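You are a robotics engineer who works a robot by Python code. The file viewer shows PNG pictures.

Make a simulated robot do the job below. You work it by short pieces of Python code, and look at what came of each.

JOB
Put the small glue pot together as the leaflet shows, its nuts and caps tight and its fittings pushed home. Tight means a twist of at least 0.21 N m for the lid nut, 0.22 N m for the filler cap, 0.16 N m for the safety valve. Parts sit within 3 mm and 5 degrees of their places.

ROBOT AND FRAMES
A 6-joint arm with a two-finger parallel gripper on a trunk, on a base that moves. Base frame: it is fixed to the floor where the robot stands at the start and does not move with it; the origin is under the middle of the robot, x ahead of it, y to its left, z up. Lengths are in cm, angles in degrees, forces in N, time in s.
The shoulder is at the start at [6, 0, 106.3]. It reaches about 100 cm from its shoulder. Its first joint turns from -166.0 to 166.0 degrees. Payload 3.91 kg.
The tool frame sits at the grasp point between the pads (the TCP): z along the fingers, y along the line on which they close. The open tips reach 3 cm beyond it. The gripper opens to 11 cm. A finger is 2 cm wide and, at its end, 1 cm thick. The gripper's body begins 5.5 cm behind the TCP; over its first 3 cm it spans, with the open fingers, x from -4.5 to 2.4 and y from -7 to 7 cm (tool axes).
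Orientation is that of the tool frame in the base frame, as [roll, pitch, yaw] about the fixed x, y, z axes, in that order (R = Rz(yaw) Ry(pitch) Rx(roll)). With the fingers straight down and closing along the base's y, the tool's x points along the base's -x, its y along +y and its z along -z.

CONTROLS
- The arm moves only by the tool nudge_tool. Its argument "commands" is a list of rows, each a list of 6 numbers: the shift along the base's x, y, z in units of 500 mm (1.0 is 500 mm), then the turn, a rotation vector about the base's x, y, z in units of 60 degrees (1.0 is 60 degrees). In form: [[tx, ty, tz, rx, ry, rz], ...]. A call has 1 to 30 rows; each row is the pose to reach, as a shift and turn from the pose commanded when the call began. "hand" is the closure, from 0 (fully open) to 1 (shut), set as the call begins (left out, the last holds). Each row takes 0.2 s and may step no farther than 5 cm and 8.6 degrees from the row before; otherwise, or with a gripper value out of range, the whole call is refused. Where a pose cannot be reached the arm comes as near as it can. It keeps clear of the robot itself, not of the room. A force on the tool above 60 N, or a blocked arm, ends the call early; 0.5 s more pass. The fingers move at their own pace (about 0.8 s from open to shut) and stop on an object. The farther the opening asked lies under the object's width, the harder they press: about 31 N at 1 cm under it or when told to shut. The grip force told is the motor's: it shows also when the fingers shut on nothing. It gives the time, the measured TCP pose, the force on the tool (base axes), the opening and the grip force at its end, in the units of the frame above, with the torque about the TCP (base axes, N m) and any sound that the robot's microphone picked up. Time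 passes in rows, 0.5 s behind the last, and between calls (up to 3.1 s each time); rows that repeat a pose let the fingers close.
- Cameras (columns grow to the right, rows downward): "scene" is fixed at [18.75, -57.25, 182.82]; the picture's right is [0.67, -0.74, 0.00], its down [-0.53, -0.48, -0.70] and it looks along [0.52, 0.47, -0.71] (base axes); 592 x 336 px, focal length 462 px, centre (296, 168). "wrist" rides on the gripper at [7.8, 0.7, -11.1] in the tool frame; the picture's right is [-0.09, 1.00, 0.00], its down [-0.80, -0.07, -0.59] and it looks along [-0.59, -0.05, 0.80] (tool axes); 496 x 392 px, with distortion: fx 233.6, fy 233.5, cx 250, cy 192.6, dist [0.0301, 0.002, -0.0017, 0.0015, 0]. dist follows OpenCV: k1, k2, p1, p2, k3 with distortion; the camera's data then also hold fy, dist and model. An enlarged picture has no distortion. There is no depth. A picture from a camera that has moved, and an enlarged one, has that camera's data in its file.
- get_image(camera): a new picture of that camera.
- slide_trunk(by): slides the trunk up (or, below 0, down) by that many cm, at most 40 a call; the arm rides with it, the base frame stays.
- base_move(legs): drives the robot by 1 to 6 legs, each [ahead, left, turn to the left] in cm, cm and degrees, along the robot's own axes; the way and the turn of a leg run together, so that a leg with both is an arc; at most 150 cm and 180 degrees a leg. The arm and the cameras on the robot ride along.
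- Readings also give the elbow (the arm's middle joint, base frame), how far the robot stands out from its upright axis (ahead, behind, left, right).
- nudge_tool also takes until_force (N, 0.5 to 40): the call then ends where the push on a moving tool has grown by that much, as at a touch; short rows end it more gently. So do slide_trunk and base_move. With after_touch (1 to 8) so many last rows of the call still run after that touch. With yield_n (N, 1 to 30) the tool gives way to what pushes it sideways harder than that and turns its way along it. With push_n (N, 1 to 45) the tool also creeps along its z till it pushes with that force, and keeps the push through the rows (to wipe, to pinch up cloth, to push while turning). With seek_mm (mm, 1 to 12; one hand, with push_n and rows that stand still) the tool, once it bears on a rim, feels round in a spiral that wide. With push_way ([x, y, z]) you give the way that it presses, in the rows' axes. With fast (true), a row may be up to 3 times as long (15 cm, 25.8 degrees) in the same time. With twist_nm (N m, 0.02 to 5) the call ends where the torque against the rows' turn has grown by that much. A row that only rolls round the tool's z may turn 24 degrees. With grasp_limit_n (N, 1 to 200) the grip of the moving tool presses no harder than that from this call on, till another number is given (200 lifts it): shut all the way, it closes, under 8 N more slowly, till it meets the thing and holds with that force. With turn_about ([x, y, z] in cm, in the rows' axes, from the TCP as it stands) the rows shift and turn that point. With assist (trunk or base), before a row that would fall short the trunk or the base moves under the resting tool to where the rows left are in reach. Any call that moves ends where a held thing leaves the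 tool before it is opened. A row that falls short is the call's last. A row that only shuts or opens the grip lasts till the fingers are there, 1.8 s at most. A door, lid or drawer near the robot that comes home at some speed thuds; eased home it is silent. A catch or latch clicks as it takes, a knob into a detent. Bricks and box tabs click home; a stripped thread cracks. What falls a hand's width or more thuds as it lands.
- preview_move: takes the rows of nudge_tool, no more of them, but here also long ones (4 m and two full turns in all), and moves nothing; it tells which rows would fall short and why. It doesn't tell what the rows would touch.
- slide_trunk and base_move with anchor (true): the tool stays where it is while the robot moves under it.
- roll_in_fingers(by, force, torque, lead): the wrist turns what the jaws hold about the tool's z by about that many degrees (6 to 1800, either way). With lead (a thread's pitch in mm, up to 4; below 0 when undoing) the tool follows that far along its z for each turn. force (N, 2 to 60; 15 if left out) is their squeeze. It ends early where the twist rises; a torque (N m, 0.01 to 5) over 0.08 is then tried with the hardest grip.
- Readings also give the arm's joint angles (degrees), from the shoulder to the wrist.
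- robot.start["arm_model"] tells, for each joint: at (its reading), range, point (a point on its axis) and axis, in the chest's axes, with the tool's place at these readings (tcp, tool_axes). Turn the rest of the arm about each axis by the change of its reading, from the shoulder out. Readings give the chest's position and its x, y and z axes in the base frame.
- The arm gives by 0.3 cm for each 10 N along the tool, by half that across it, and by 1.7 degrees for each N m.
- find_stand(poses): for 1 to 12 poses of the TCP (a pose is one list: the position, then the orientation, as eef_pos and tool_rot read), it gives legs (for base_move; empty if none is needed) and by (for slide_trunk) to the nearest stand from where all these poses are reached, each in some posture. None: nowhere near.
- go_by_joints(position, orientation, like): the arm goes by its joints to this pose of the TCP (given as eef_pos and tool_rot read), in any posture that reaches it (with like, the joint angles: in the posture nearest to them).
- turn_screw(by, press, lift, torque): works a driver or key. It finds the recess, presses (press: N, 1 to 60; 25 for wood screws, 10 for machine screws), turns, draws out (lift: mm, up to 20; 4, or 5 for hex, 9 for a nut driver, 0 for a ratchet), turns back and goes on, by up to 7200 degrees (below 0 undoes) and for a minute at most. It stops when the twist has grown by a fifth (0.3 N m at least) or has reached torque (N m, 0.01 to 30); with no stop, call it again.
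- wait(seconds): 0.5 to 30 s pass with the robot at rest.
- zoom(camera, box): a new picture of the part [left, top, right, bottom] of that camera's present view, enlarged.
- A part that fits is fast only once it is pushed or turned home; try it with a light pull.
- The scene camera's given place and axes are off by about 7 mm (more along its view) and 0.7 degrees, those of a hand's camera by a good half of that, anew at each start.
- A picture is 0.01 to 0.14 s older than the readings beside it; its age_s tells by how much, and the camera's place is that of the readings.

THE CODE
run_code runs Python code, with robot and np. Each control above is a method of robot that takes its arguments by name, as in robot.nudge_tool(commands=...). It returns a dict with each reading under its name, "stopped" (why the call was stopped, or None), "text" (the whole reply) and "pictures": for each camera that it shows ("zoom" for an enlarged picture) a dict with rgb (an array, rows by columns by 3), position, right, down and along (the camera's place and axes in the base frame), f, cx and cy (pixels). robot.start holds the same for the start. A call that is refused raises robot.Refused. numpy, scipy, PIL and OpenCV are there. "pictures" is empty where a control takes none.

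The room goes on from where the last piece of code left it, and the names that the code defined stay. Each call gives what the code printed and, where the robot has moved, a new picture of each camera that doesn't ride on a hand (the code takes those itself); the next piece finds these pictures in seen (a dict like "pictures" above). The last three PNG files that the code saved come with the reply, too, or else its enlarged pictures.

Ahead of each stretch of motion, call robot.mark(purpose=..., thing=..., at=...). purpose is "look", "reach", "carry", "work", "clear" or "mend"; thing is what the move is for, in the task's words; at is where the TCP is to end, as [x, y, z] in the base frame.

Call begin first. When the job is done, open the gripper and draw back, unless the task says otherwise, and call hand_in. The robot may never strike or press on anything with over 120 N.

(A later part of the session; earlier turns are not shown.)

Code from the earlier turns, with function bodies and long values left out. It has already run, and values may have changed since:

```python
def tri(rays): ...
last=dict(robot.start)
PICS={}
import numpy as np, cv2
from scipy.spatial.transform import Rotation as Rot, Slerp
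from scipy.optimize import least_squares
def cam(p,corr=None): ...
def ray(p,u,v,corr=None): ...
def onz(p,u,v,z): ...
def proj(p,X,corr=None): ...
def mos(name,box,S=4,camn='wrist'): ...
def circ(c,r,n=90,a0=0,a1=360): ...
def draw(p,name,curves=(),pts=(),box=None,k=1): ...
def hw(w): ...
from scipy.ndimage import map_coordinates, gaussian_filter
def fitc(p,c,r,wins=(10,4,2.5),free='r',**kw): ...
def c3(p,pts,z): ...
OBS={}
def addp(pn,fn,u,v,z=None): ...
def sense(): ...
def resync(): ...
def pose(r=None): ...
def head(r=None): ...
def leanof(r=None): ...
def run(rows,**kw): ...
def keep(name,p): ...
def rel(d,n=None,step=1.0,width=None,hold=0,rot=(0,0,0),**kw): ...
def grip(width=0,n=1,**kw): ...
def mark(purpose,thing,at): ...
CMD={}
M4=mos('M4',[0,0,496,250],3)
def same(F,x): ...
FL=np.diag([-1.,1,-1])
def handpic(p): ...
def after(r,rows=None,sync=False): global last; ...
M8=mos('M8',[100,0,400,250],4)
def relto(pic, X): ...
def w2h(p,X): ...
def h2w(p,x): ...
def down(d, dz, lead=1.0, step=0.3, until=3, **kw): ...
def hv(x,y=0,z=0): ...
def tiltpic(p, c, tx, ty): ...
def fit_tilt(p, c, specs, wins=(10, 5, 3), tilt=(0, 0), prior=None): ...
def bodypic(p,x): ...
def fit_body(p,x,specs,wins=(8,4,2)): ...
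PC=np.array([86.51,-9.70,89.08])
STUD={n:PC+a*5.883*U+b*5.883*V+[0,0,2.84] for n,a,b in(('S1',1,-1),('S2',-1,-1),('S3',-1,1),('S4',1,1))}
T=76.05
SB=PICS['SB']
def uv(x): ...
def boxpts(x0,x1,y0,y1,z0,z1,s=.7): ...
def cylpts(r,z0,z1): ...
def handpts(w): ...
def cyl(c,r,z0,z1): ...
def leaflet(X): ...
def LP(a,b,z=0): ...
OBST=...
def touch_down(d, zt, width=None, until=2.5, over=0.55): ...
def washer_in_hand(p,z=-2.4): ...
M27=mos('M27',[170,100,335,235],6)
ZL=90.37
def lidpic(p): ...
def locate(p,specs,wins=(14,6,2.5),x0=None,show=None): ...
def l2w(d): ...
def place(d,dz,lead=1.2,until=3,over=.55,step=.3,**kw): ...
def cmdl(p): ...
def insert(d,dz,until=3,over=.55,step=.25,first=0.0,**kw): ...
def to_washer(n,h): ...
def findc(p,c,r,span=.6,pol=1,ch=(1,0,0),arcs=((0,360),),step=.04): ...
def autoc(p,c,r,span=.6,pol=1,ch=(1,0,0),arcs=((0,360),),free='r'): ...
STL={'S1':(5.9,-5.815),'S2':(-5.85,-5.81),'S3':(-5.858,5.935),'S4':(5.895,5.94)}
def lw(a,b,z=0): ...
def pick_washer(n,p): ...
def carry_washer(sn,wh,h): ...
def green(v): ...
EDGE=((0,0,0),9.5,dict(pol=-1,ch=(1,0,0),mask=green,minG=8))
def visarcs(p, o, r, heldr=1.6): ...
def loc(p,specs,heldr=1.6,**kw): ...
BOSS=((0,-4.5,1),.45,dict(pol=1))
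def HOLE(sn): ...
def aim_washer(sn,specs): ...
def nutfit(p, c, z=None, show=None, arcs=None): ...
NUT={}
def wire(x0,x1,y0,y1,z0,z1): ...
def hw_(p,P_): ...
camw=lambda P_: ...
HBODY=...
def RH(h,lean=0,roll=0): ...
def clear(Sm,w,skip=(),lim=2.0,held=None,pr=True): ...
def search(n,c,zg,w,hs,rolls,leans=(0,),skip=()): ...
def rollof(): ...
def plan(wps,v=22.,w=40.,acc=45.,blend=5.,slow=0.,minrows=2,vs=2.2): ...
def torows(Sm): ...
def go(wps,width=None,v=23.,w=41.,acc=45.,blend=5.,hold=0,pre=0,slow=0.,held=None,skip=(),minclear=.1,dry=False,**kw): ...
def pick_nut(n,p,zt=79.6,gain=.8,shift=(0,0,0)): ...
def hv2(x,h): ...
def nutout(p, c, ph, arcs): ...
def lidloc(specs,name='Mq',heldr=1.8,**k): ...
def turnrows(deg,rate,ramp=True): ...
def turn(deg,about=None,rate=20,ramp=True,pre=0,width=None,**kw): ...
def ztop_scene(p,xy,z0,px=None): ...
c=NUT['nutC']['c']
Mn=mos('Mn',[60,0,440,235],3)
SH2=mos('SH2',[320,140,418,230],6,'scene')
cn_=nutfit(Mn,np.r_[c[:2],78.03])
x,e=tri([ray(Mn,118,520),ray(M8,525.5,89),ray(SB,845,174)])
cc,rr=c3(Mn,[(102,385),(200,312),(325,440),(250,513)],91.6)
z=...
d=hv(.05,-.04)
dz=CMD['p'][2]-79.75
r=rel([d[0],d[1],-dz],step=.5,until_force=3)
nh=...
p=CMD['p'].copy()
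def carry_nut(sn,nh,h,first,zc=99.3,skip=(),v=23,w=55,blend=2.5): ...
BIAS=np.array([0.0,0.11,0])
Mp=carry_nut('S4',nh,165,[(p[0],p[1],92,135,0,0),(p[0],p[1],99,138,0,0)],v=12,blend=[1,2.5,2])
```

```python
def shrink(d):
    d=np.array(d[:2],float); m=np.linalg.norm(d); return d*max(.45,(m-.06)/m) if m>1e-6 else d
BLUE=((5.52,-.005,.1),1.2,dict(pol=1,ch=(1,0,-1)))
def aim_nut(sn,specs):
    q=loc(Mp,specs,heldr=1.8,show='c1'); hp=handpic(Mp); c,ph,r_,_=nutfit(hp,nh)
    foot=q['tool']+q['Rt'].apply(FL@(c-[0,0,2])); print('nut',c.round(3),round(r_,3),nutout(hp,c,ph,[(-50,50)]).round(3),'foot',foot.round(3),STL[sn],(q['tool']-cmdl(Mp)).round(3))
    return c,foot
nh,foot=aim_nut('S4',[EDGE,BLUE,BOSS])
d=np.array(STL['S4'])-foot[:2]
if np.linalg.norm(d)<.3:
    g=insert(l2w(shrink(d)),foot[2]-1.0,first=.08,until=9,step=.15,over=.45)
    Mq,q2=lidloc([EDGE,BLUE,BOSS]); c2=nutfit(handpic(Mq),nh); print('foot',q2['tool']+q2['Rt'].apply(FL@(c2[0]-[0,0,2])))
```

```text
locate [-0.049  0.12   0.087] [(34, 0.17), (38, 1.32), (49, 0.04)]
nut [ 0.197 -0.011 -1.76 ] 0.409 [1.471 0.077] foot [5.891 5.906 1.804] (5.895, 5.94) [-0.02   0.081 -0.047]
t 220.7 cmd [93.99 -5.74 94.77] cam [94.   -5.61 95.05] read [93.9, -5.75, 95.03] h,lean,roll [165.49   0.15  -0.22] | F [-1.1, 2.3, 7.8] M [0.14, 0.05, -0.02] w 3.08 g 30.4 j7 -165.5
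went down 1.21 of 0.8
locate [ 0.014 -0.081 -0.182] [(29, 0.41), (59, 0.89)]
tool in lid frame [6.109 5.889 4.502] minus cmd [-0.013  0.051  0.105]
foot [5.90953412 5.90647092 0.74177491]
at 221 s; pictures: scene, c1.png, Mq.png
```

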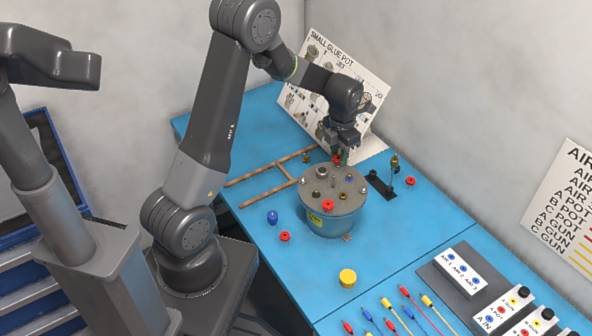

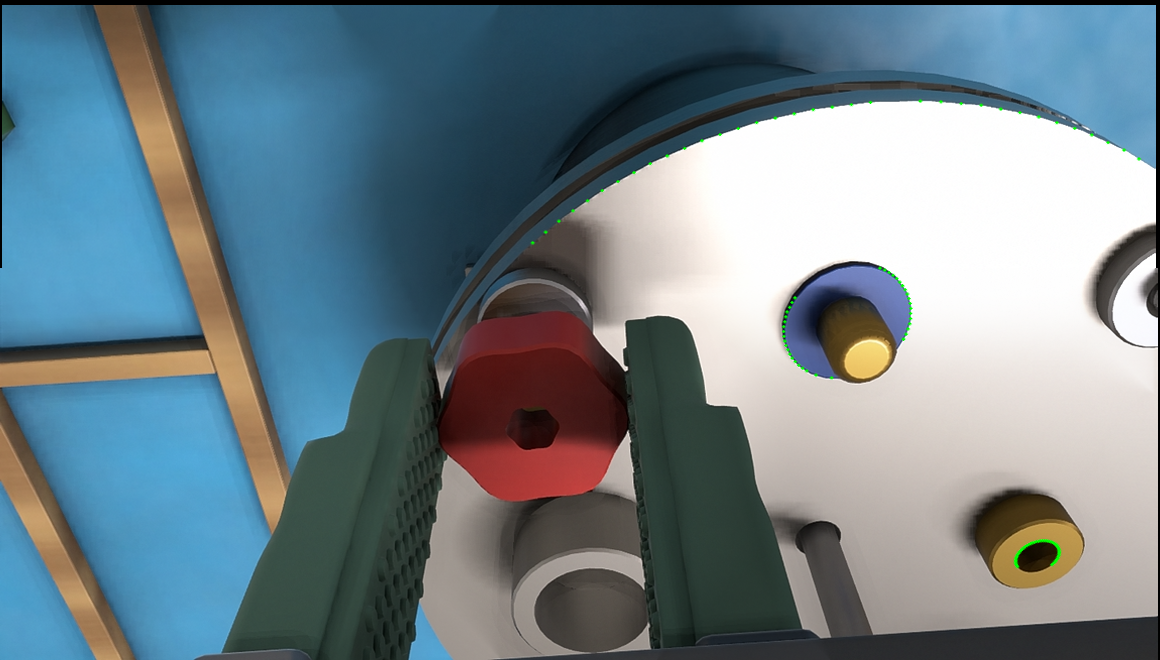

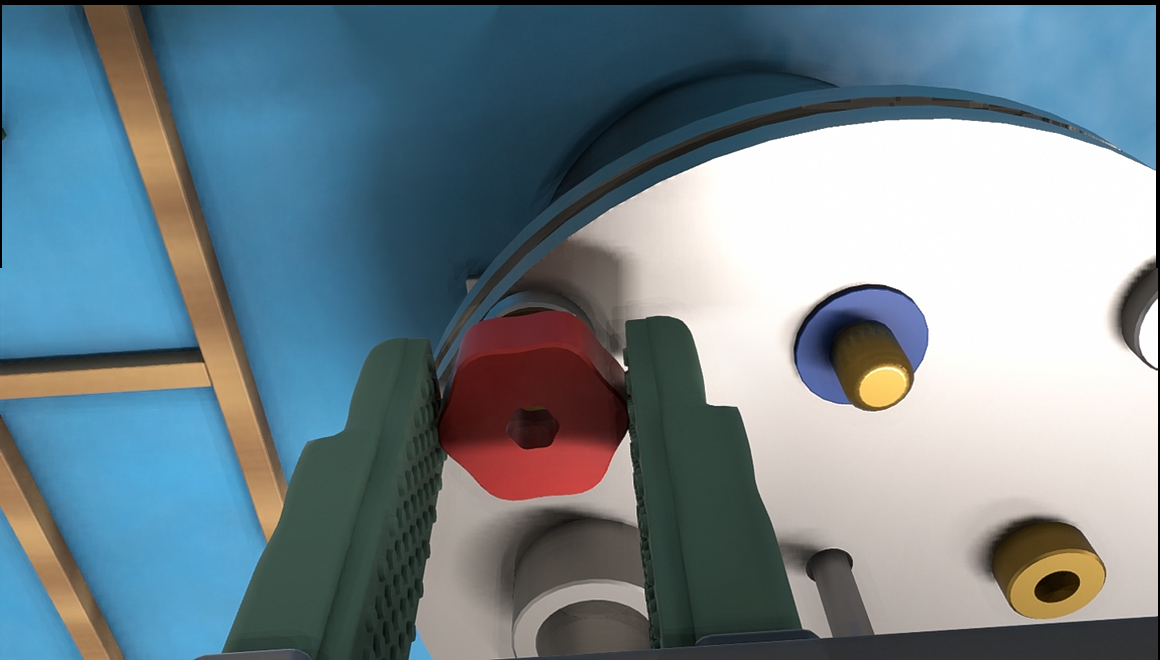

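```python
def back(deg,width=4.0,shift=(0,0,0)):
    s=[float(x) for x in np.array(shift)/50]; rows=[[0.]*6]
    if np.linalg.norm(shift)>.06: rows.append(s+[0,0,0])
    else: s=[0,0,0]
    n=int(np.ceil((deg-11)/23.5)); rr=turnrows(deg,(deg+1e-3)/(n+.5))
    rows+=[s+r[3:] for r in rr]; return run(rows,hand=hw(width))
TOT={}
def stroke(name,deg,**kw):
    h0=CMD['h']; r=turn(-deg,**kw); TOT[name]=TOT.get(name,0)+h0-CMD['h']; print('total',round(TOT[name])); return r
def run_nut(sn,nh):
    mark('work','lid nut',CMD['p']-[0,0,.2])
    a=min(334,169-last['joint angles'][6])
    if stroke(sn,a,about=nh,rate=22,twist_nm=.14)['stopped']: return
    sh=hv(nh[0],nh[1])*.85
    for i in range(2):
        back(300,shift=sh if i==0 else (0,0,0))
        if stroke(sn,300,rate=22,pre=1,width=0,twist_nm=.14)['stopped']: return
run_nut('S4',nh)
Mq=mos('Mq',[110,70,400,235],4); print(nutfit(handpic(Mq),[0,0,-1.7]))
```

```text
t 224.3 cmd [93.99 -5.74 94.77] cam [93.97 -5.53 94.84] read [93.89, -5.68, 94.82] h,lean,roll [-168.2    -0.09   -0.12] | F [-4.2, 2.6, 4.6] M [-0.03, 0.01, 0.01] w 3.08 g 31.1 j7 168.7
turned -334.0 sank 0.21
total 334
t 229.2 cmd [93.82 -5.77 94.77] cam [93.87 -5.68 94.87] read [93.75, -5.53, 94.74] h,lean,roll [131.39   0.06   0.28] | F [0.0, 0.4, 0.5] M [-0.03, -0.03, 0.0] w 4.0 g 0.2 j7 -130.6
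t 233.1 cmd [93.82 -5.77 94.77] cam [93.87 -5.57 94.66] read [93.65, -5.57, 94.61] h,lean,roll [-168.53   -0.28   -0.02] | F [0.4, 1.9, -0.5] M [0.0, -0.04, 0.03] w 3.06 g 31.2 j7 169.0
turned -300.0 sank 0.21
total 634
t 236.8 cmd [93.82 -5.77 94.77] cam [93.76 -5.64 94.79] read [93.78, -5.5, 94.6] h,lean,roll [131.59  -0.2    0.21] | F [0.1, 0.0, 0.3] M [-0.02, 0.0, -0.02] w 4.01 g 0.1 j7 -130.6
t 240.8 cmd [93.82 -5.77 94.77] cam [93.86 -5.62 94.57] read [93.63, -5.69, 94.6] h,lean,roll [-168.5    -0.16    0.03] | F [-2.7, -1.3, -0.1] M [0.04, -0.05, 0.1] w 3.08 g 30.9 j7 169.0
turned -300.0 sank 0.22
total 934
(array([ 0.00369683, -0.0074387 , -1.7       ]), np.float64(33.597215388741176), np.float64(0.4111746161039644), np.float64(0.02031180928844576))
at 241 s; pictures: scene, Mq.png
```

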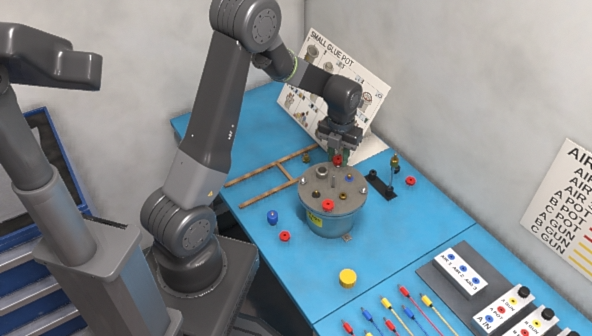

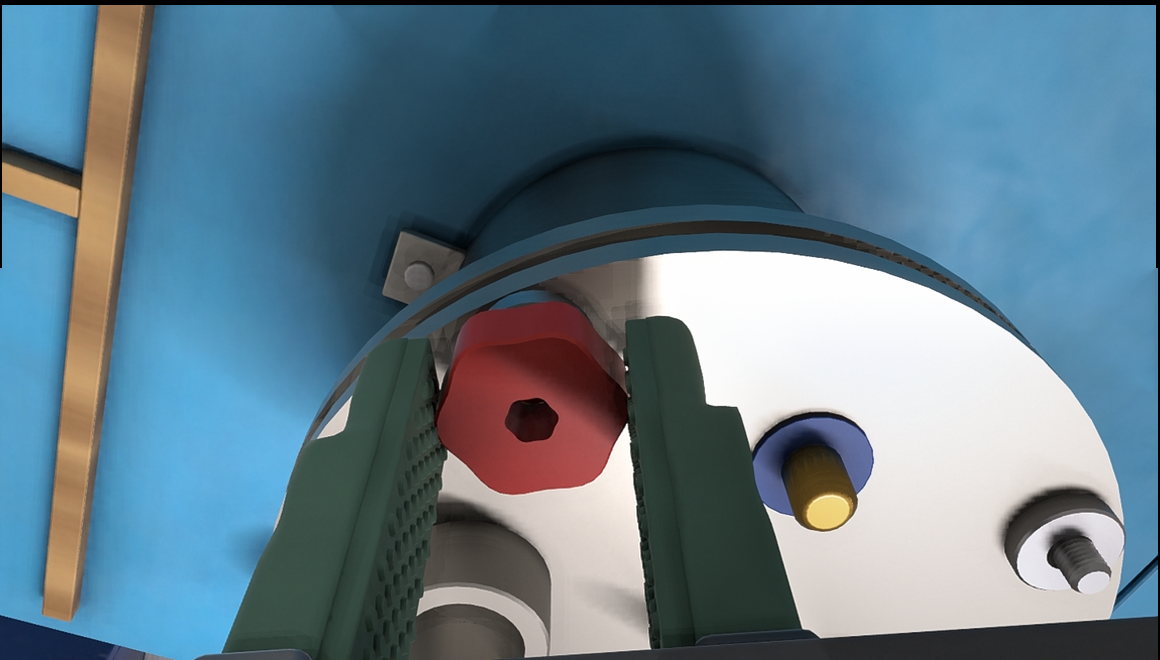

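```python
SH2=mos('SH2',[290,140,388,222],6,'scene')
print(ztop_scene(SH2,STUD['S2'],92.9),ztop_scene(SH2,STUD['S4'],92.9))
STOP=lambda sn:((*STL[sn],1.55),.3,dict(pol=-1))
q3=loc(Mq,[EDGE,STOP('S1')],heldr=1.8)
print('top by wrist',tri([ray(q3,*proj(handpic(Mq),nutfit(handpic(Mq),[.0,0,-1.7])[0])),(np.array([*STL['S4'],0]),np.array([0,0,1.]))]))
```

```text
(np.float64(92.870410974572), [0.02, 0.02]) (np.float64(92.8658610074721), [0.01, 0.01])
locate [-0.011  0.037  0.114] [(44, 0.16)]
top by wrist (array([5.8937587 , 5.94378367, 2.51186164]), [0.0, 0.0])
at 241 s; pictures: SH2.png
```

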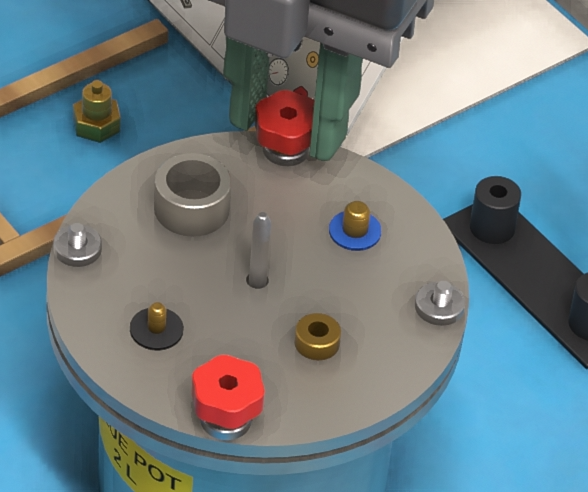

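```python
back(93.5)
stroke('S4',93,rate=4,pre=1,width=0,twist_nm=.3,ramp=False)
Mh=mos('Mh',[205,135,288,215],6); print(nutfit(handpic(Mh),[0,0,-1.7]))
```

```text
t 242.8 cmd [93.82 -5.77 94.77] cam [93.83 -5.69 94.69] read [93.76, -5.7, 94.67] h,lean,roll [-74.77   0.07  -0.16] | F [0.6, -0.3, 0.0] M [0.01, -0.03, -0.02] w 3.98 g 0.1 j7 75.4
t 248.6 cmd [93.82 -5.77 94.77] cam [93.6  -5.59 94.79] read [93.72, -5.65, 94.63] h,lean,roll [-167.72    0.34   -0.07] | F [-3.7, -0.2, -0.5] M [-0.18, 0.07, 0.07] w 3.09 g 30.7 j7 168.3
turned -93.0 sank -0.1
total 1027
(array([-0.16498089,  0.00137543, -1.7       ]), np.float64(0.01504963609444794), np.float64(0.40918276790414687), np.float64(0.020669251368818677))
at 249 s; pictures: scene, Mh.png
```

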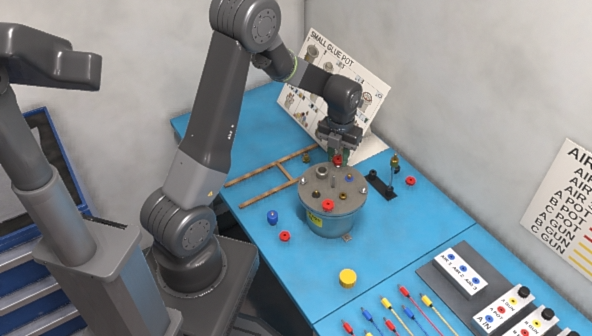

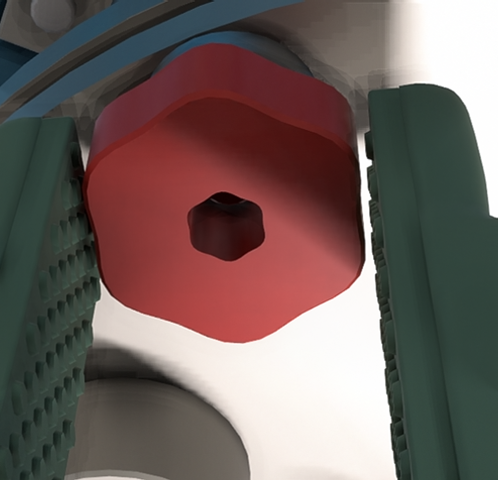

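```python
back(180)
stroke('S4',180,rate=6.5,pre=1,width=0,twist_nm=.3,ramp=False)
Mh=mos('Mh',[205,135,288,215],6); print(nutfit(handpic(Mh),[0,0,-1.7]))
```

```text
t 251.9 cmd [93.82 -5.77 94.77] cam [93.86 -5.6  94.73] read [93.69, -5.57, 94.75] h,lean,roll [11.96 -0.21  0.32] | F [-0.9, -1.1, 0.2] M [-0.01, 0.03, 0.02] w 4.0 g 0.1 j7 -11.6
t 255.8 cmd [93.82 -5.68 94.75] cam [93.87 -5.67 94.77] read [93.71, -5.69, 94.7] h,lean,roll [-52.82  -0.12   0.05] | F [-0.3, 0.0, 0.0] M [-0.08, 0.04, -0.21] w 3.07 g 30.8 j7 53.2
   > stopped in row 12: the torque grew by the amount asked; the commanded pose is now the measured one
turned -64.3 sank -0.05
total 1091
(array([-0.24898109,  0.0110367 , -1.7       ]), np.float64(1.171201921949465), np.float64(0.40720946465707947), np.float64(0.01998949227489798))
at 256 s; pictures: scene, Mh.png
```

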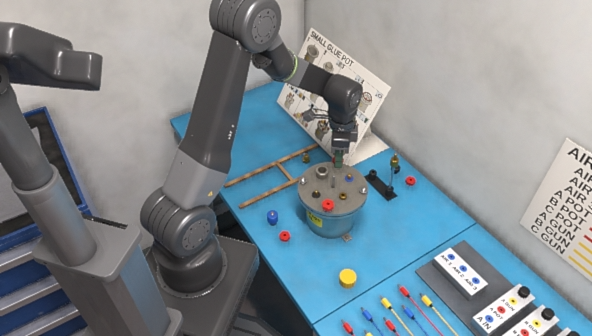

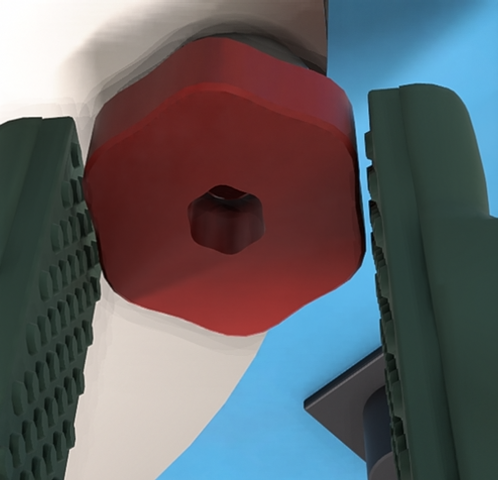

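```python
stroke('S4',6,rate=2,twist_nm=.7,ramp=False)
Mh=mos('Mh',[205,135,288,215],6); print(nutfit(handpic(Mh),[0,0,-1.7]))
```

```text
t 257.0 cmd [93.82 -5.68 94.75] cam [93.83 -5.6  94.8 ] read [93.71, -5.7, 94.71] h,lean,roll [-57.86  -0.12  -0.01] | F [0.5, 0.8, 0.0] M [-0.03, 0.01, 0.19] w 3.05 g 30.7 j7 58.2
turned -6.0 sank -0.03
total 1097
(array([-0.25432718,  0.01034737, -1.7       ]), np.float64(4.662156146286485), np.float64(0.40745312896399843), np.float64(0.020239216641849307))
at 257 s; pictures: scene, Mh.png
```

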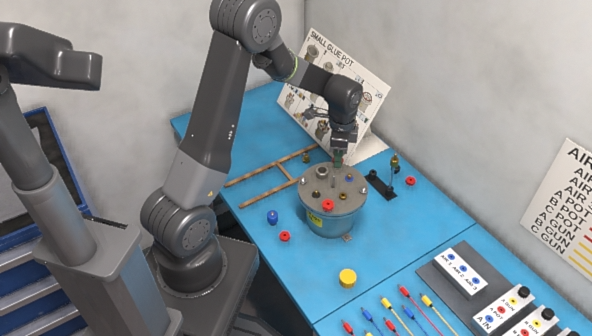

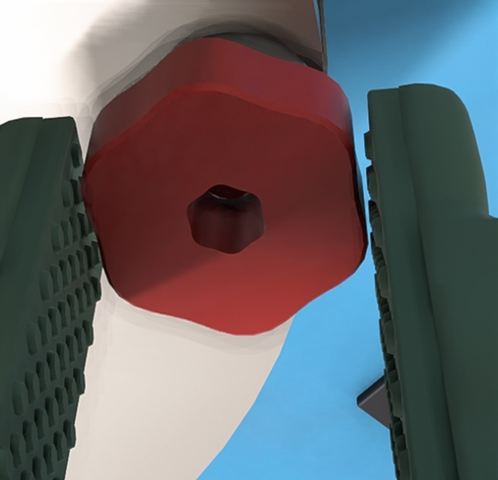

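```python
stroke('S4',30,rate=2.5,twist_nm=.17,ramp=False)
Mh=mos('Mh',[205,135,288,215],6); print(nutfit(handpic(Mh),[0,0,-1.7]))
```

```text
t 258.9 cmd [93.7  -5.72 94.83] cam [93.71 -5.74 94.88] read [93.68, -5.68, 94.72] h,lean,roll [-71.45  -0.14  -0.08] | F [-0.5, 2.1, 1.2] M [0.01, -0.23, -0.14] w 2.99 g 30.9 j7 71.8
   > stopped in row 6: the torque grew by the amount asked; the commanded pose is now the measured one
turned -12.6 sank -0.08
total 1110
(array([-0.23498002,  0.01305263, -1.7       ]), np.float64(14.10057096141719), np.float64(0.4066858599796471), np.float64(0.01924047745665761))
at 259 s; pictures: scene, Mh.png
```

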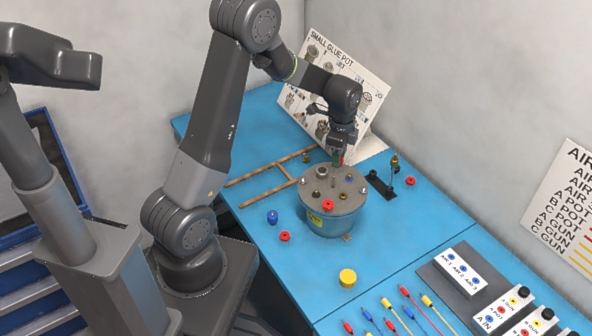

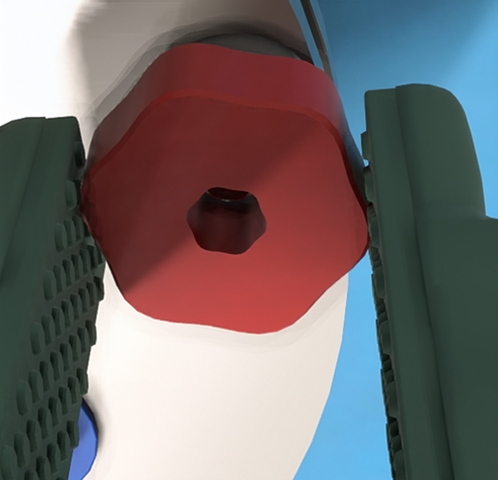

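```python
OBST['nS4']=cyl(STUD['S4'],1.6,91,93.0)
for o in search('nutD',NUT['nutD']['c'],77.3,4.0,(-97,-90,-82,-75,-67,-52),(0,3,6,9))[:8]: print('  ',o)
```

```text
(1.49, -67, 9, 0, [(1.49, 'wrist-tube'), (1.53, 'body-wall')])
   (1.37, -52, 3, 0, [(1.37, 'body-wall'), (1.37, 'wrist-wall')])
   (1.4, -52, 6, 0, [(1.4, 'cam-tube'), (1.63, 'body-wall')])
   (1.17, -67, 6, 0, [(1.17, 'body-wall'), (1.93, 'wrist-tube')])
   (1.18, -75, 9, 0, [(1.18, 'body-tube'), (1.27, 'wrist-tube')])
   (1.07, -75, 6, 0, [(1.07, 'body-wall'), (1.18, 'body-tube')])
   (0.83, -67, 3, 0, [(0.83, 'body-wall'), (1.58, 'wrist-wall')])
   (0.77, -52, 0, 0, [(0.77, 'wrist-wall'), (1.12, 'body-wall')])
at 259 s; pictures: none, as the robot has not moved
```

```python
c=NUT['nutD']['c']; h=-52; ro=4; upv=RH(h,0,ro).apply([0,0,-1]); g=np.r_[c[:2],77.35]+upv*2.3-BIAS; p=CMD['p'].copy()
mark('reach','lid nut',g)
go([(p[0],p[1],100.5,CMD['h'],0,0),(*(g+upv*21),h,0,ro),(*(g+upv*3.2),h,0,ro)],width=4.2,pre=1,blend=[3,3],slow=.8,v=20,skip=('wS4','nS4','nutD'))
Mn=mos('Mn',[120,20,380,235],4)
print(nutfit(Mn,np.r_[c[:2],78.03]),h2w(Mn,[0,0,-5.5]))
```

```text
clear {('fing', 'neck'): (0.99, [93.7, -5.7, 95.1])}
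t 263.2 cmd [113.58 -19.96  82.84] cam [113.74 -19.9   82.84] read [113.59, -19.92, 82.81] h,lean,roll [-51.83   0.19   4.03] | F [-0.6, -0.2, 0.9] M [0.02, 0.0, 0.0] w 4.2 g 0.0 j7 38.1
(array([114.01874477, -19.55852945,  78.03      ]), np.float64(52.72223045392847), np.float64(0.4101558633854797), np.float64(0.0199145023314454)) [114.05307205 -19.67741304  77.35844742]
at 263 s; pictures: scene, Mn.png
```

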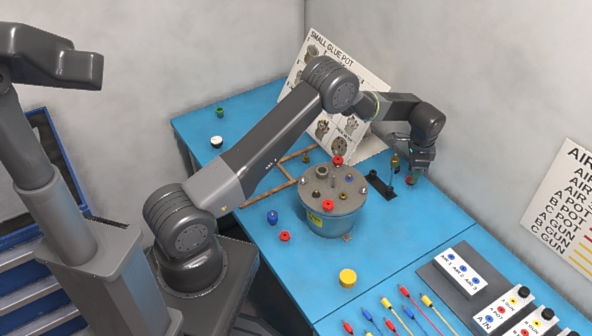

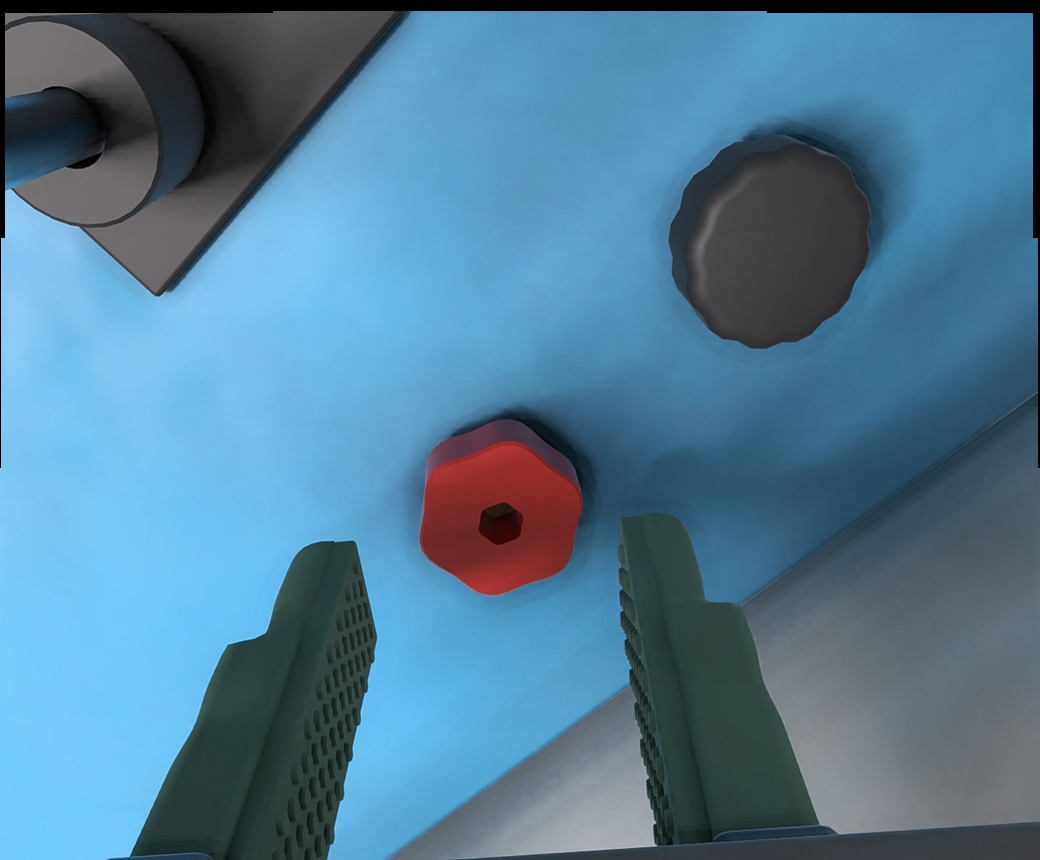

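```python
KN=Mn
print('bench edge',uv(onz(Mn,390,858,T)),uv(onz(Mn,1036,395,T)))
d=(np.array([114.019,-19.559,0])-[114.053,-19.677,0])*.7-upv*3.2
rel(d,step=.5,until_force=4)
grip(0); Mh=mos('Mh',[205,135,288,215],6)
z=w2h(Mh,[114.02,-19.56,78.06])[2]; o=nutfit(handpic(Mh),[0,0,z]); print(o,nutout(handpic(Mh),o[0],o[1],[(-50,50)])); nh=o[0]
OBST.pop('nutD'); p=CMD['p'].copy()
if 2.9<last['gripper_width']<3.15: Mp=carry_nut('S1',nh,152,[(*(p+upv*13),-52,0,4),(*(p+upv*21.5),-30,0,2)],zc=101,v=20,w=85,blend=[2,4,3])
```

```text
bench edge [121.08   2.74] [121.12  21.16]
t 265.3 cmd [113.74 -19.74  79.64] cam [113.75 -19.76  79.64] read [113.68, -19.88, 79.49] h,lean,roll [-51.89   0.29   4.03] | F [-0.6, 0.2, 0.4] M [0.03, 0.06, -0.01] w 4.2 g 0.1 j7 38.0
t 266.3 cmd [113.74 -19.74  79.64] cam [113.9  -19.8   79.52] read [113.72, -19.89, 79.47] h,lean,roll [-51.54   0.04   3.81] | F [0.6, 0.0, 0.1] M [0.03, 0.01, 0.02] w 3.06 g 30.7 j7 37.6
   > mean force: [0.0, -0.12, 0.21]
Traceback (most recent call last):
  File "code102", line 6, in <module>
    z=w2h(Mh,[114.02,-19.56,78.06])[2]; o=nutfit(handpic(Mh),[0,0,z]); print(o,nutout(handpic(Mh),o[0],o[1],[(-50,50)])); nh=o[0]
                                                                               ~~~~~~^^^^^^^^^^^^^^^^^^^^^^^^^^^^^^^^^^
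  File "code75", line 3, in nutout
    G=p['_g']; Rr=G[...,0]-.5*G[...,1]-.5*G[...,2]; a=np.radians(np.concatenate([np.arange(a0,a1,3.) for a0,a1 in arcs])); u=np.c_[np.cos(a),np.sin(a),0*a]
      ~^^^^^^
KeyError: '_g'
at 266 s; pictures: scene, Mh.png
```

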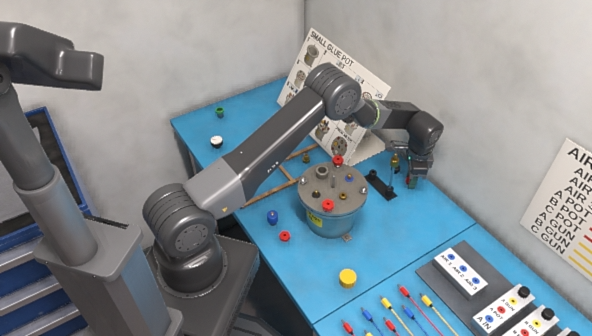

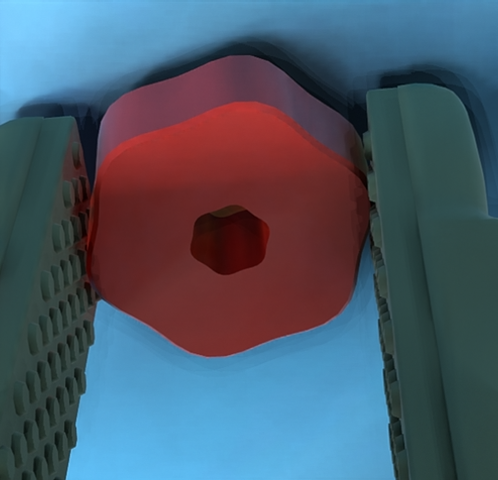

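```python
def prep(p):
    if '_g' not in p: p['_g']=gaussian_filter(p['rgb'].astype(np.float32),(0.8,0.8,0))
    return p
def fit_curves(p,x,curves,wins=(12,6,3),prior=None,show=None):
    # curves: (3D points in the body frame, colour weights or None, sign along the curve's right-hand normal)
    prep(p); G=p['_g']; x=np.array(x,float)
    for w in wins:
        q=bodypic(p,x); ob=[]
        for P_,ch,sg in curves:
            a=proj(q,P_); t=np.gradient(a,axis=0); n=np.c_[t[:,1],-t[:,0]]; n/=np.linalg.norm(n,axis=1)[:,None]
            ctr=proj(q,np.r_[0,0,P_[0,2]]); n*=np.sign(((a-ctr)*n).sum(1))[:,None]
            s=np.arange(-w-.5,w+.51,.25); X=a[:,None,:]+s[None,:,None]*n[:,None,:]
            v=np.stack([map_coordinates(G[...,i],[X[...,1],X[...,0]],order=1,mode='nearest') for i in range(3)],-1); g=v[:,4:]-v[:,:-4]
            m=np.linalg.norm(g,axis=2) if ch is None else g@np.array(ch,float)*sg
            i=m.argmax(1); ok=(m.max(1)>3)&(i>0)&(i<m.shape[1]-1)
            ob.append((P_[ok],(a+s[2:-2][i][:,None]*n)[ok],n[ok]))
        def rs(x):
            q=bodypic(p,x); o=[((proj(q,P_)-E)*n).sum(1) for P_,E,n in ob if len(P_)]
            return np.concatenate(o+([prior(x)] if prior else []))
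        s_=least_squares(rs,x,loss='cauchy',f_scale=max(.5,w/6)); x=s_.x
    if show: draw(bodypic(p,x),show,curves=[c[0] for c in curves],pts=np.concatenate([o[1] for o in ob]),k=2)
    return x,float(np.median(np.abs(s_.fun)))
def lobed(r0,r6,z,a0,a1,ph,n=60):
    a=np.radians(np.linspace(a0,a1,n)); r=r0+r6*np.cos(6*(a-np.radians(ph))); return np.c_[r*np.cos(a),r*np.sin(a),np.full(n,z)]
def nutpose(p,z,show=None,hz=-1.4):
    hp=prep(handpic(p)); c,ph,_,_=nutfit(hp,[0,0,z]); red=(1,-.5,-.5)
    cv=[(lobed(.41,.02,0,0,354,ph),(1,0,0),1),(lobed(1.47,.075,0,-65,65,ph),red,-1),(lobed(1.47,.075,0,125,235,ph),(1,0,0),-1),(lobed(1.52,.075,hz,125,235,ph),None,1)]
    return fit_curves(hp,np.r_[c,0,0,0],cv,show=show)
print(nutpose(Mh,z,'c1'))
print('upright one for comparison',nutpose(PICS['Mq'],-1.7,'c2'))
```

```text
(array([ 0.03586803,  0.0087745 , -1.77721038, -2.69614104, -7.16167087, -1.74969351]), 0.5104145033178318)
upright one for comparison (array([ 0.11889701, -0.02623667, -1.88723689, -0.4367318 , -1.19451382,  0.46008193]), 0.34958045644926816)
at 266 s; pictures: c1.png
```

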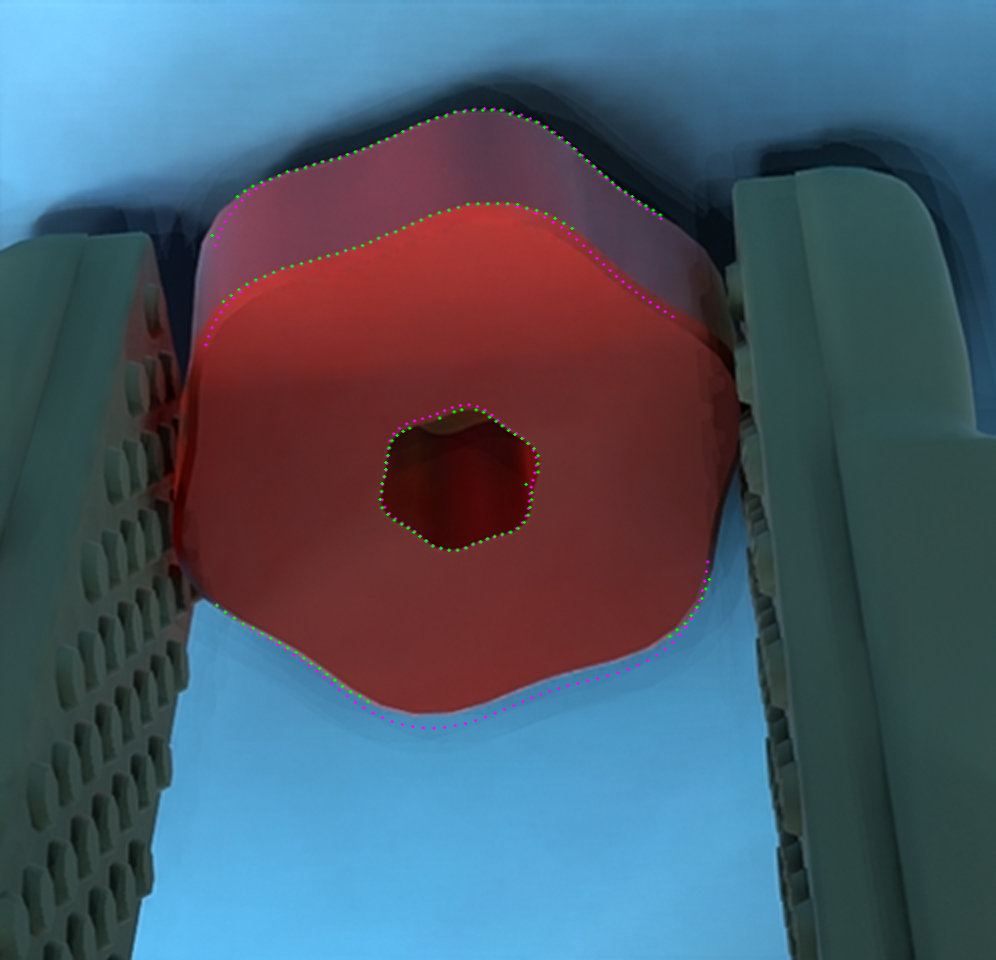

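```python
def nutcurves(ph,a=0,r1=1.47,r2=1.5,z2=-.05,r3=1.5,hz=-1.35):
    red=(1,-.5,-.5)
    return [(lobed(.41,.02,0,0,354,ph),(1,0,0),1),(lobed(r1,.075,0,a-60,a+60,ph),red,-1),(lobed(r2,.075,z2,a+125,a+235,ph),red,-1),(lobed(r3,.075,hz,a+125,a+235,ph),(1,0,0),-1)]
def calib(p,c):
    prep(p); c,ph,_,_=nutfit(p,c); d=c-cam(p)[0]; a=np.degrees(np.arctan2(d[1],d[0])); q=bodypic(p,np.r_[c,0,0,0]); G=p['_g']; out=[]
    for k,(z,a0,a1,ch,lo,hi) in enumerate([(0,a-60,a+60,(1,-.5,-.5),1.35,1.65),(-.05,a+125,a+235,(1,-.5,-.5),1.35,1.65),(-1.35,a+125,a+235,(1,0,0),1.3,1.7)]):
        rr=np.arange(lo,hi,.005); v=[]
        for r_ in rr:
            u_=proj(q,lobed(r_,.075,z,a0,a1,ph)); v.append(map_coordinates(G@np.array(ch,np.float32),[u_[:,1],u_[:,0]],order=1).mean())
        v=np.array(v); g=v[:-4]-v[4:]; out.append(round(rr[2:-2][g.argmax()],3))
    return out
print(calib(KN,[114.02,-19.56,78.03]),calib(M4,np.r_[NUT['nutA']['c'][:2],78.03]),calib(M27,np.r_[NUT['nutC']['c'][:2],78.03]),'held, taken as level:',calib(Mh,[114.02,-19.56,78.03]))
cc=calib(KN,[114.02,-19.56,78.03])
def nutpose(p,z,show=None):
    hp=prep(handpic(p)); c,ph,_,_=nutfit(hp,[0,0,z])
    return fit_curves(hp,np.r_[c,0,0,0],nutcurves(ph,0,cc[0],cc[1],-.05,cc[2]),wins=(8,5,3),show=show)
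print(nutpose(Mh,z,'c1')); print('upright',nutpose(PICS['Mq'],-1.7),nutpose(PICS['Mp'],-1.76))
```

```text
[np.float64(1.47), np.float64(1.51), np.float64(1.435)] [np.float64(1.49), np.float64(1.52), np.float64(1.45)] [np.float64(1.475), np.float64(1.515), np.float64(1.425)] held, taken as level: [np.float64(1.46), np.float64(1.505), np.float64(1.41)]
(array([-0.04911327,  0.02909949, -1.61933468, -3.96211522, -0.80141739, -2.00882143]), 0.3607897076662771)
upright (array([ 0.04120003, -0.01334832, -1.76665254,  0.47593641, -0.73965548,  0.12368908]), 0.26542974611630266) (array([ 0.23654528, -0.01781575, -1.82737178,  0.43202108, -0.92648166,  0.10183796]), 0.30237929822424936)
at 266 s; pictures: c1.png
```

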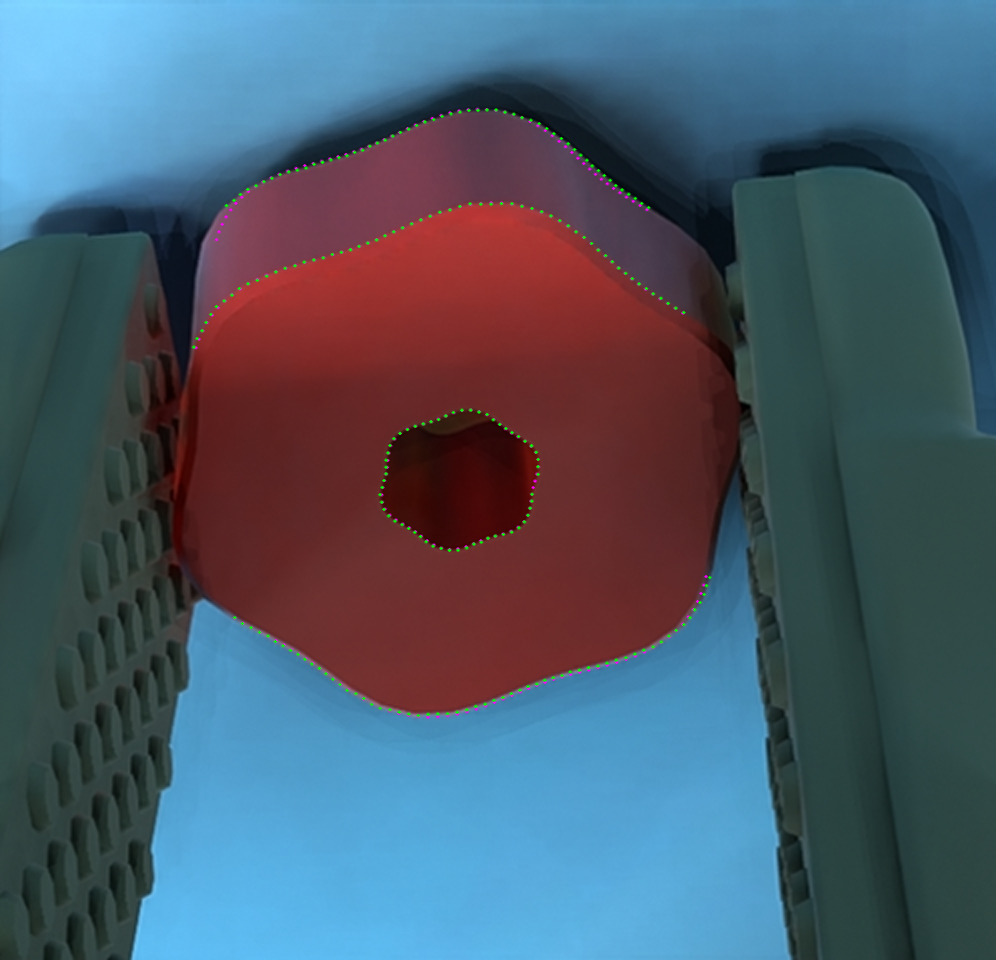

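```python
xn=nutpose(Mh,z)[0]; OBST.pop('nutD',None); p=CMD['p'].copy()
def carry_tilted(xy,ft,h,ro,first,zfoot,zc,thing,held,v=20,w=85,blend=3,skip=()):
    tg=np.r_[xy[:2],zfoot]-RH(h,0,ro).apply(FL@ft)-BIAS
    mark('carry',thing,tg-[0,0,.8])
    go(first+[(tg[0],tg[1],zc,h,0,ro),(*tg,h,0,ro)],blend=blend,slow=1.5,v=v,w=w,held=held,skip=skip)
    return mos('Mp',[110,70,400,235],4)
ft=np.array([-.07,.03,-1.58])+Rot.from_euler('x',-4.2,degrees=True).apply([0,0,-2]); print(ft)
Mp=carry_tilted(lw(*STL['S1']),ft,151,4.2,[(*(p+upv*13),-52,0,4),(*(p+upv*21.5),-30,0,4.2)],ZL+1.85,101,'lid nut',np.r_[circ(ft,1.1,12),circ(ft+[0,0,.6],1.6,12)],blend=[2,4,3])
xn=nutpose(Mp,-1.6)[0]; print(xn)
q=loc(Mp,[EDGE,BLUE,BOSS],heldr=1.8,show='c1')
```

```text
[-0.07       -0.11647639 -3.57462895]
fast rows 1.0 22
clear {('body', 'wall'): (1.48, [113.7, -19.7, 80.0]), ('held', 'S1'): (0.68, [90.6, -16.9, 95.8]), ('fing', 'S1'): (1.27, [90.6, -16.9, 95.8]), ('held', 'wS1'): (1.14, [90.6, -16.9, 95.8])}
t 271.9 cmd [ 90.61 -16.85  95.79] cam [ 90.73 -16.78  95.73] read [90.66, -16.84, 95.77] h,lean,roll [151.15   0.15   4.26] | F [-0.9, 1.0, 0.1] M [-0.02, 0.01, -0.02] w 3.06 g 31.2 j7 -159.4
[-0.03631107  0.02488938 -1.64606985 -3.58165449 -0.67413423 -1.79795057]
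locate [-0.043  0.082 -0.192] [(28, 0.35), (35, 0.28)]
at 272 s; pictures: scene, Mp.png, c1.png
```

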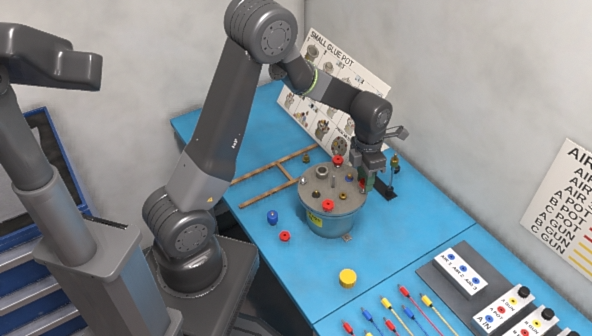

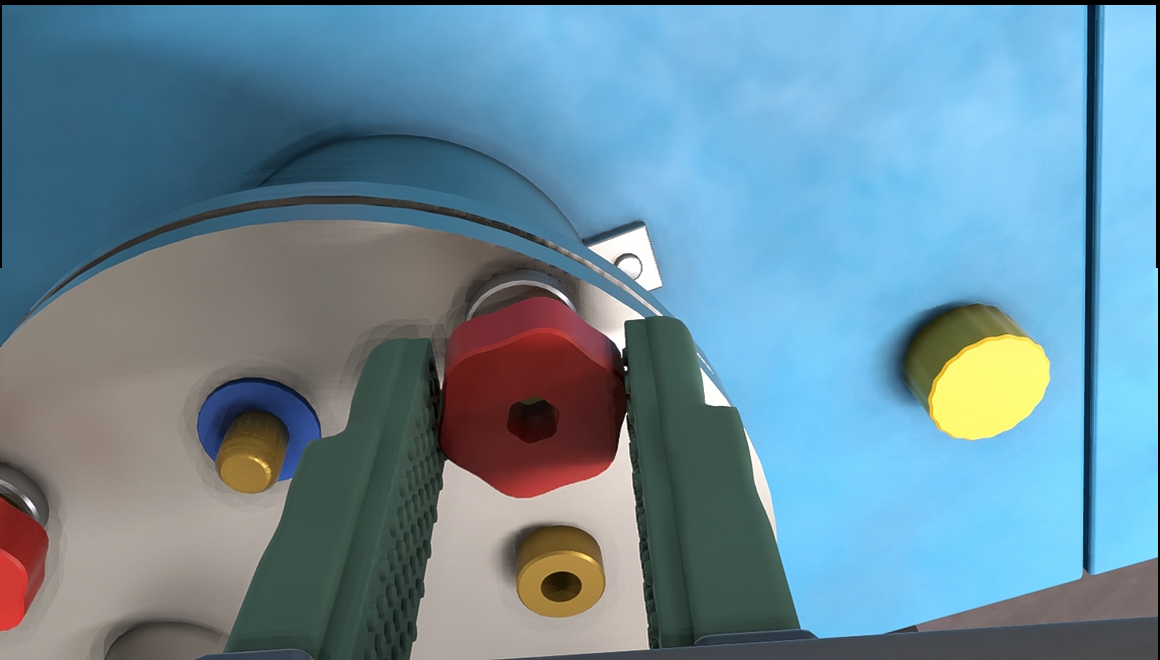

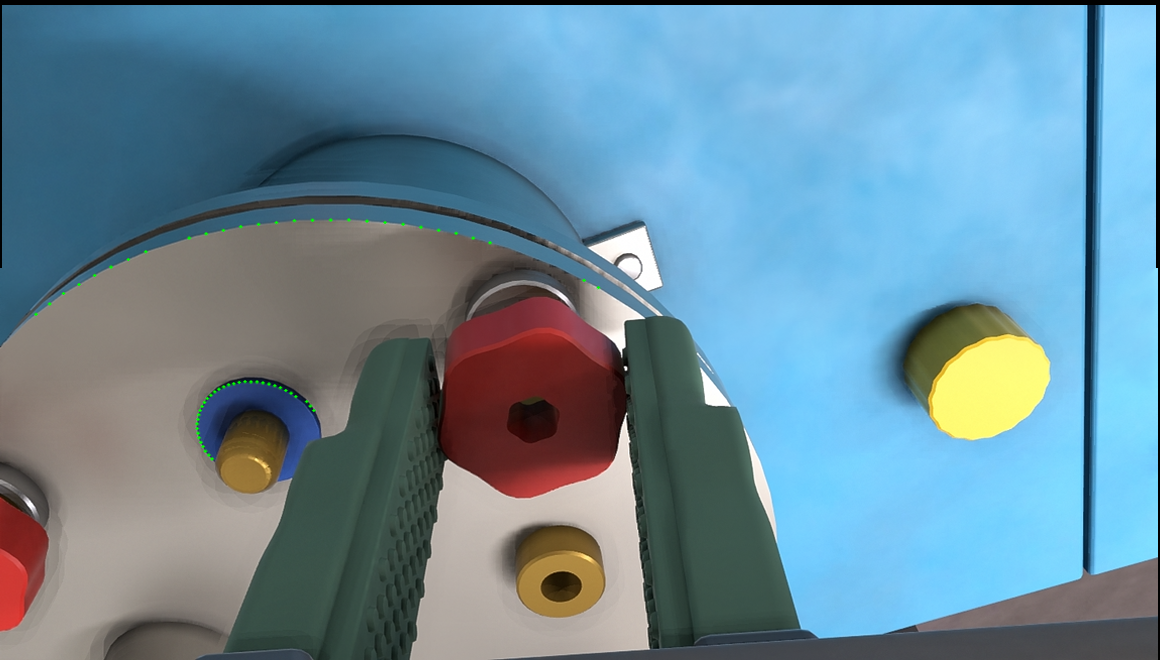

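```python
def witharcs(p,spec,heldr=1.8): o,r,k=spec; return (o,r,dict(k,arcs=visarcs(p,o,r,heldr)))
q=locate(Mp,[witharcs(Mp,EDGE),BOSS]); print(fitc(q,[5.5,0,.1],1.2,pol=1,ch=(1,0,-1),arcs=((-20,100),),wins=(6,3))[:2])
top=np.array([-.07,.028,-1.59]); ft=top+Rot.from_euler('x',-4.1,degrees=True).apply([0,0,-2])
foot=q['tool']+q['Rt'].apply(FL@ft); print(foot,STL['S1'],q['tool']-cmdl(Mp))
print('washer seen at',fitc(q,[*STL['S1'],.6],1.04,pol=0,arcs=((-50,30),),wins=(5,2),free=None)[:2])
d=np.array(STL['S1'])-foot[:2]
if np.linalg.norm(d)<.3:
    g=insert(l2w(shrink(d)),foot[2]-1.0,first=.08,until=9,step=.15,over=.35)
    Mq=mos('Mq',[110,70,400,235],4); q2=locate(Mq,[witharcs(Mq,EDGE),BOSS]); print('foot',q2['tool']+q2['Rt'].apply(FL@ft))
```

```text
locate [ 0.015 -0.019  0.06 ] [(27, 0.14), (72, 0.11)]
(array([5.46139575, 0.02139632, 0.1       ]), np.float64(1.2078592923372393))
[ 6.02441116 -5.8500285   1.83603617] (5.89, -5.825) [ 0.11482318  0.08425544 -0.00382306]
washer seen at (array([ 5.91781287, -5.67829511,  0.6       ]), 1.04)
t 273.7 cmd [ 90.54 -16.82  94.72] cam [ 90.76 -16.78  94.78] read [90.61, -16.66, 94.8] h,lean,roll [151.19   0.16   3.96] | F [-1.3, 0.6, 4.2] M [0.12, -0.05, 0.03] w 3.07 g 30.5 j7 -159.5
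went down 1.08 of 0.84
locate [-0.098 -0.001  0.102] [(24, 0.21), (72, 0.14)]
foot [ 5.93966005 -5.81034614  0.92824363]
at 274 s; pictures: scene, Mq.png
```

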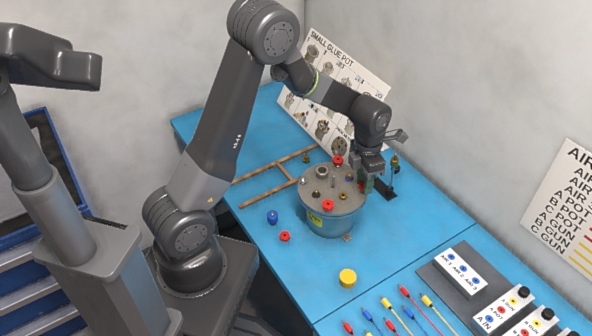

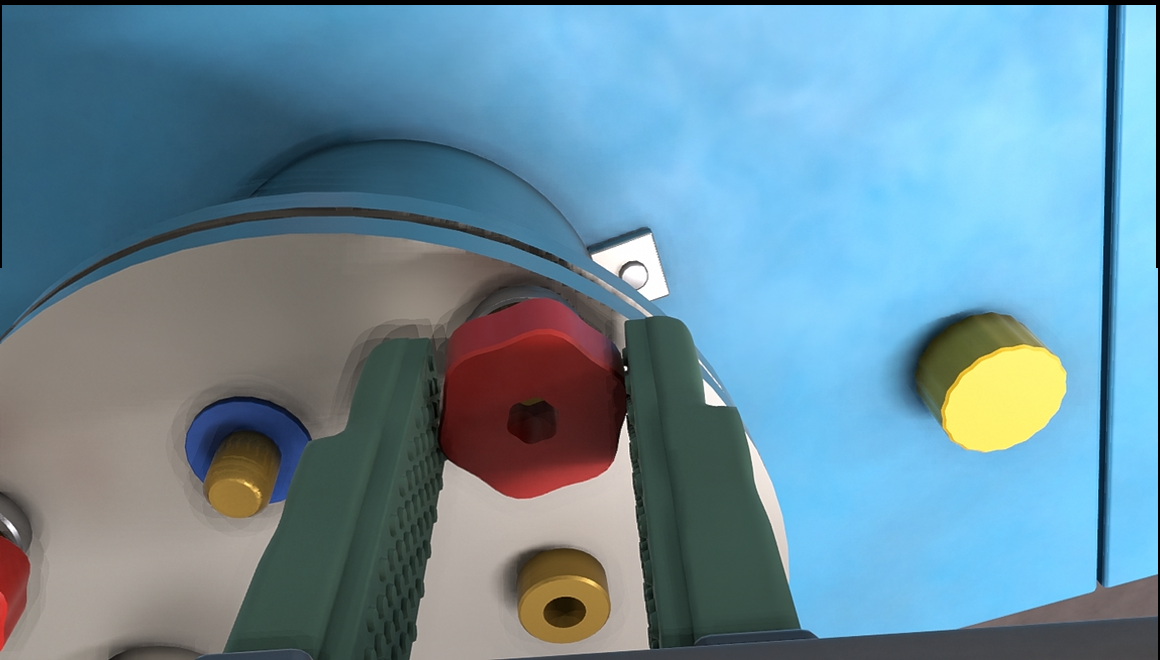

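```python
mark('work','lid nut',CMD['p']-[0,0,.1])
pv=CMD['R'].apply(FL@(top+(ft-top)*.35)); a=166-last['joint angles'][6]
n=int(np.ceil(a/16)); ang=np.cumsum(np.r_[.5,np.ones(n-1),.5])*a/n
rows=[[0,0,0,0,0,float(-t/60)] for t in ang]; p0=CMD['p'].copy(); h0=CMD['h']
r=robot.nudge_tool(commands=rows,fast=True,turn_about=[float(x) for x in pv],twist_nm=.16)
if not r['stopped']:
    CMD['p']=p0+pv-Rot.from_euler('z',-a,degrees=True).apply(pv)
after(r,rows); TOT['S1']=h0-CMD['h']; print(TOT)
Mh=mos('Mh',[205,135,288,215],6); xn=nutpose(Mh,-1.6)[0]; print(xn)
```

```text
t 278.5 cmd [ 90.45 -16.84  94.72] cam [ 90.54 -16.74  94.76] read [90.57, -16.79, 94.71] h,lean,roll [-174.15    0.13    3.67] | F [0.9, 0.7, 0.6] M [0.19, 0.1, 0.03] w 3.07 g 30.6 j7 165.8
{'S4': np.float64(1109.945154285946), 'S1': np.float64(325.5)}
[-0.04084503  0.0264122  -1.60410763 -3.36273561 -0.50348188 -0.83237242]
at 278 s; pictures: scene, Mh.png
```

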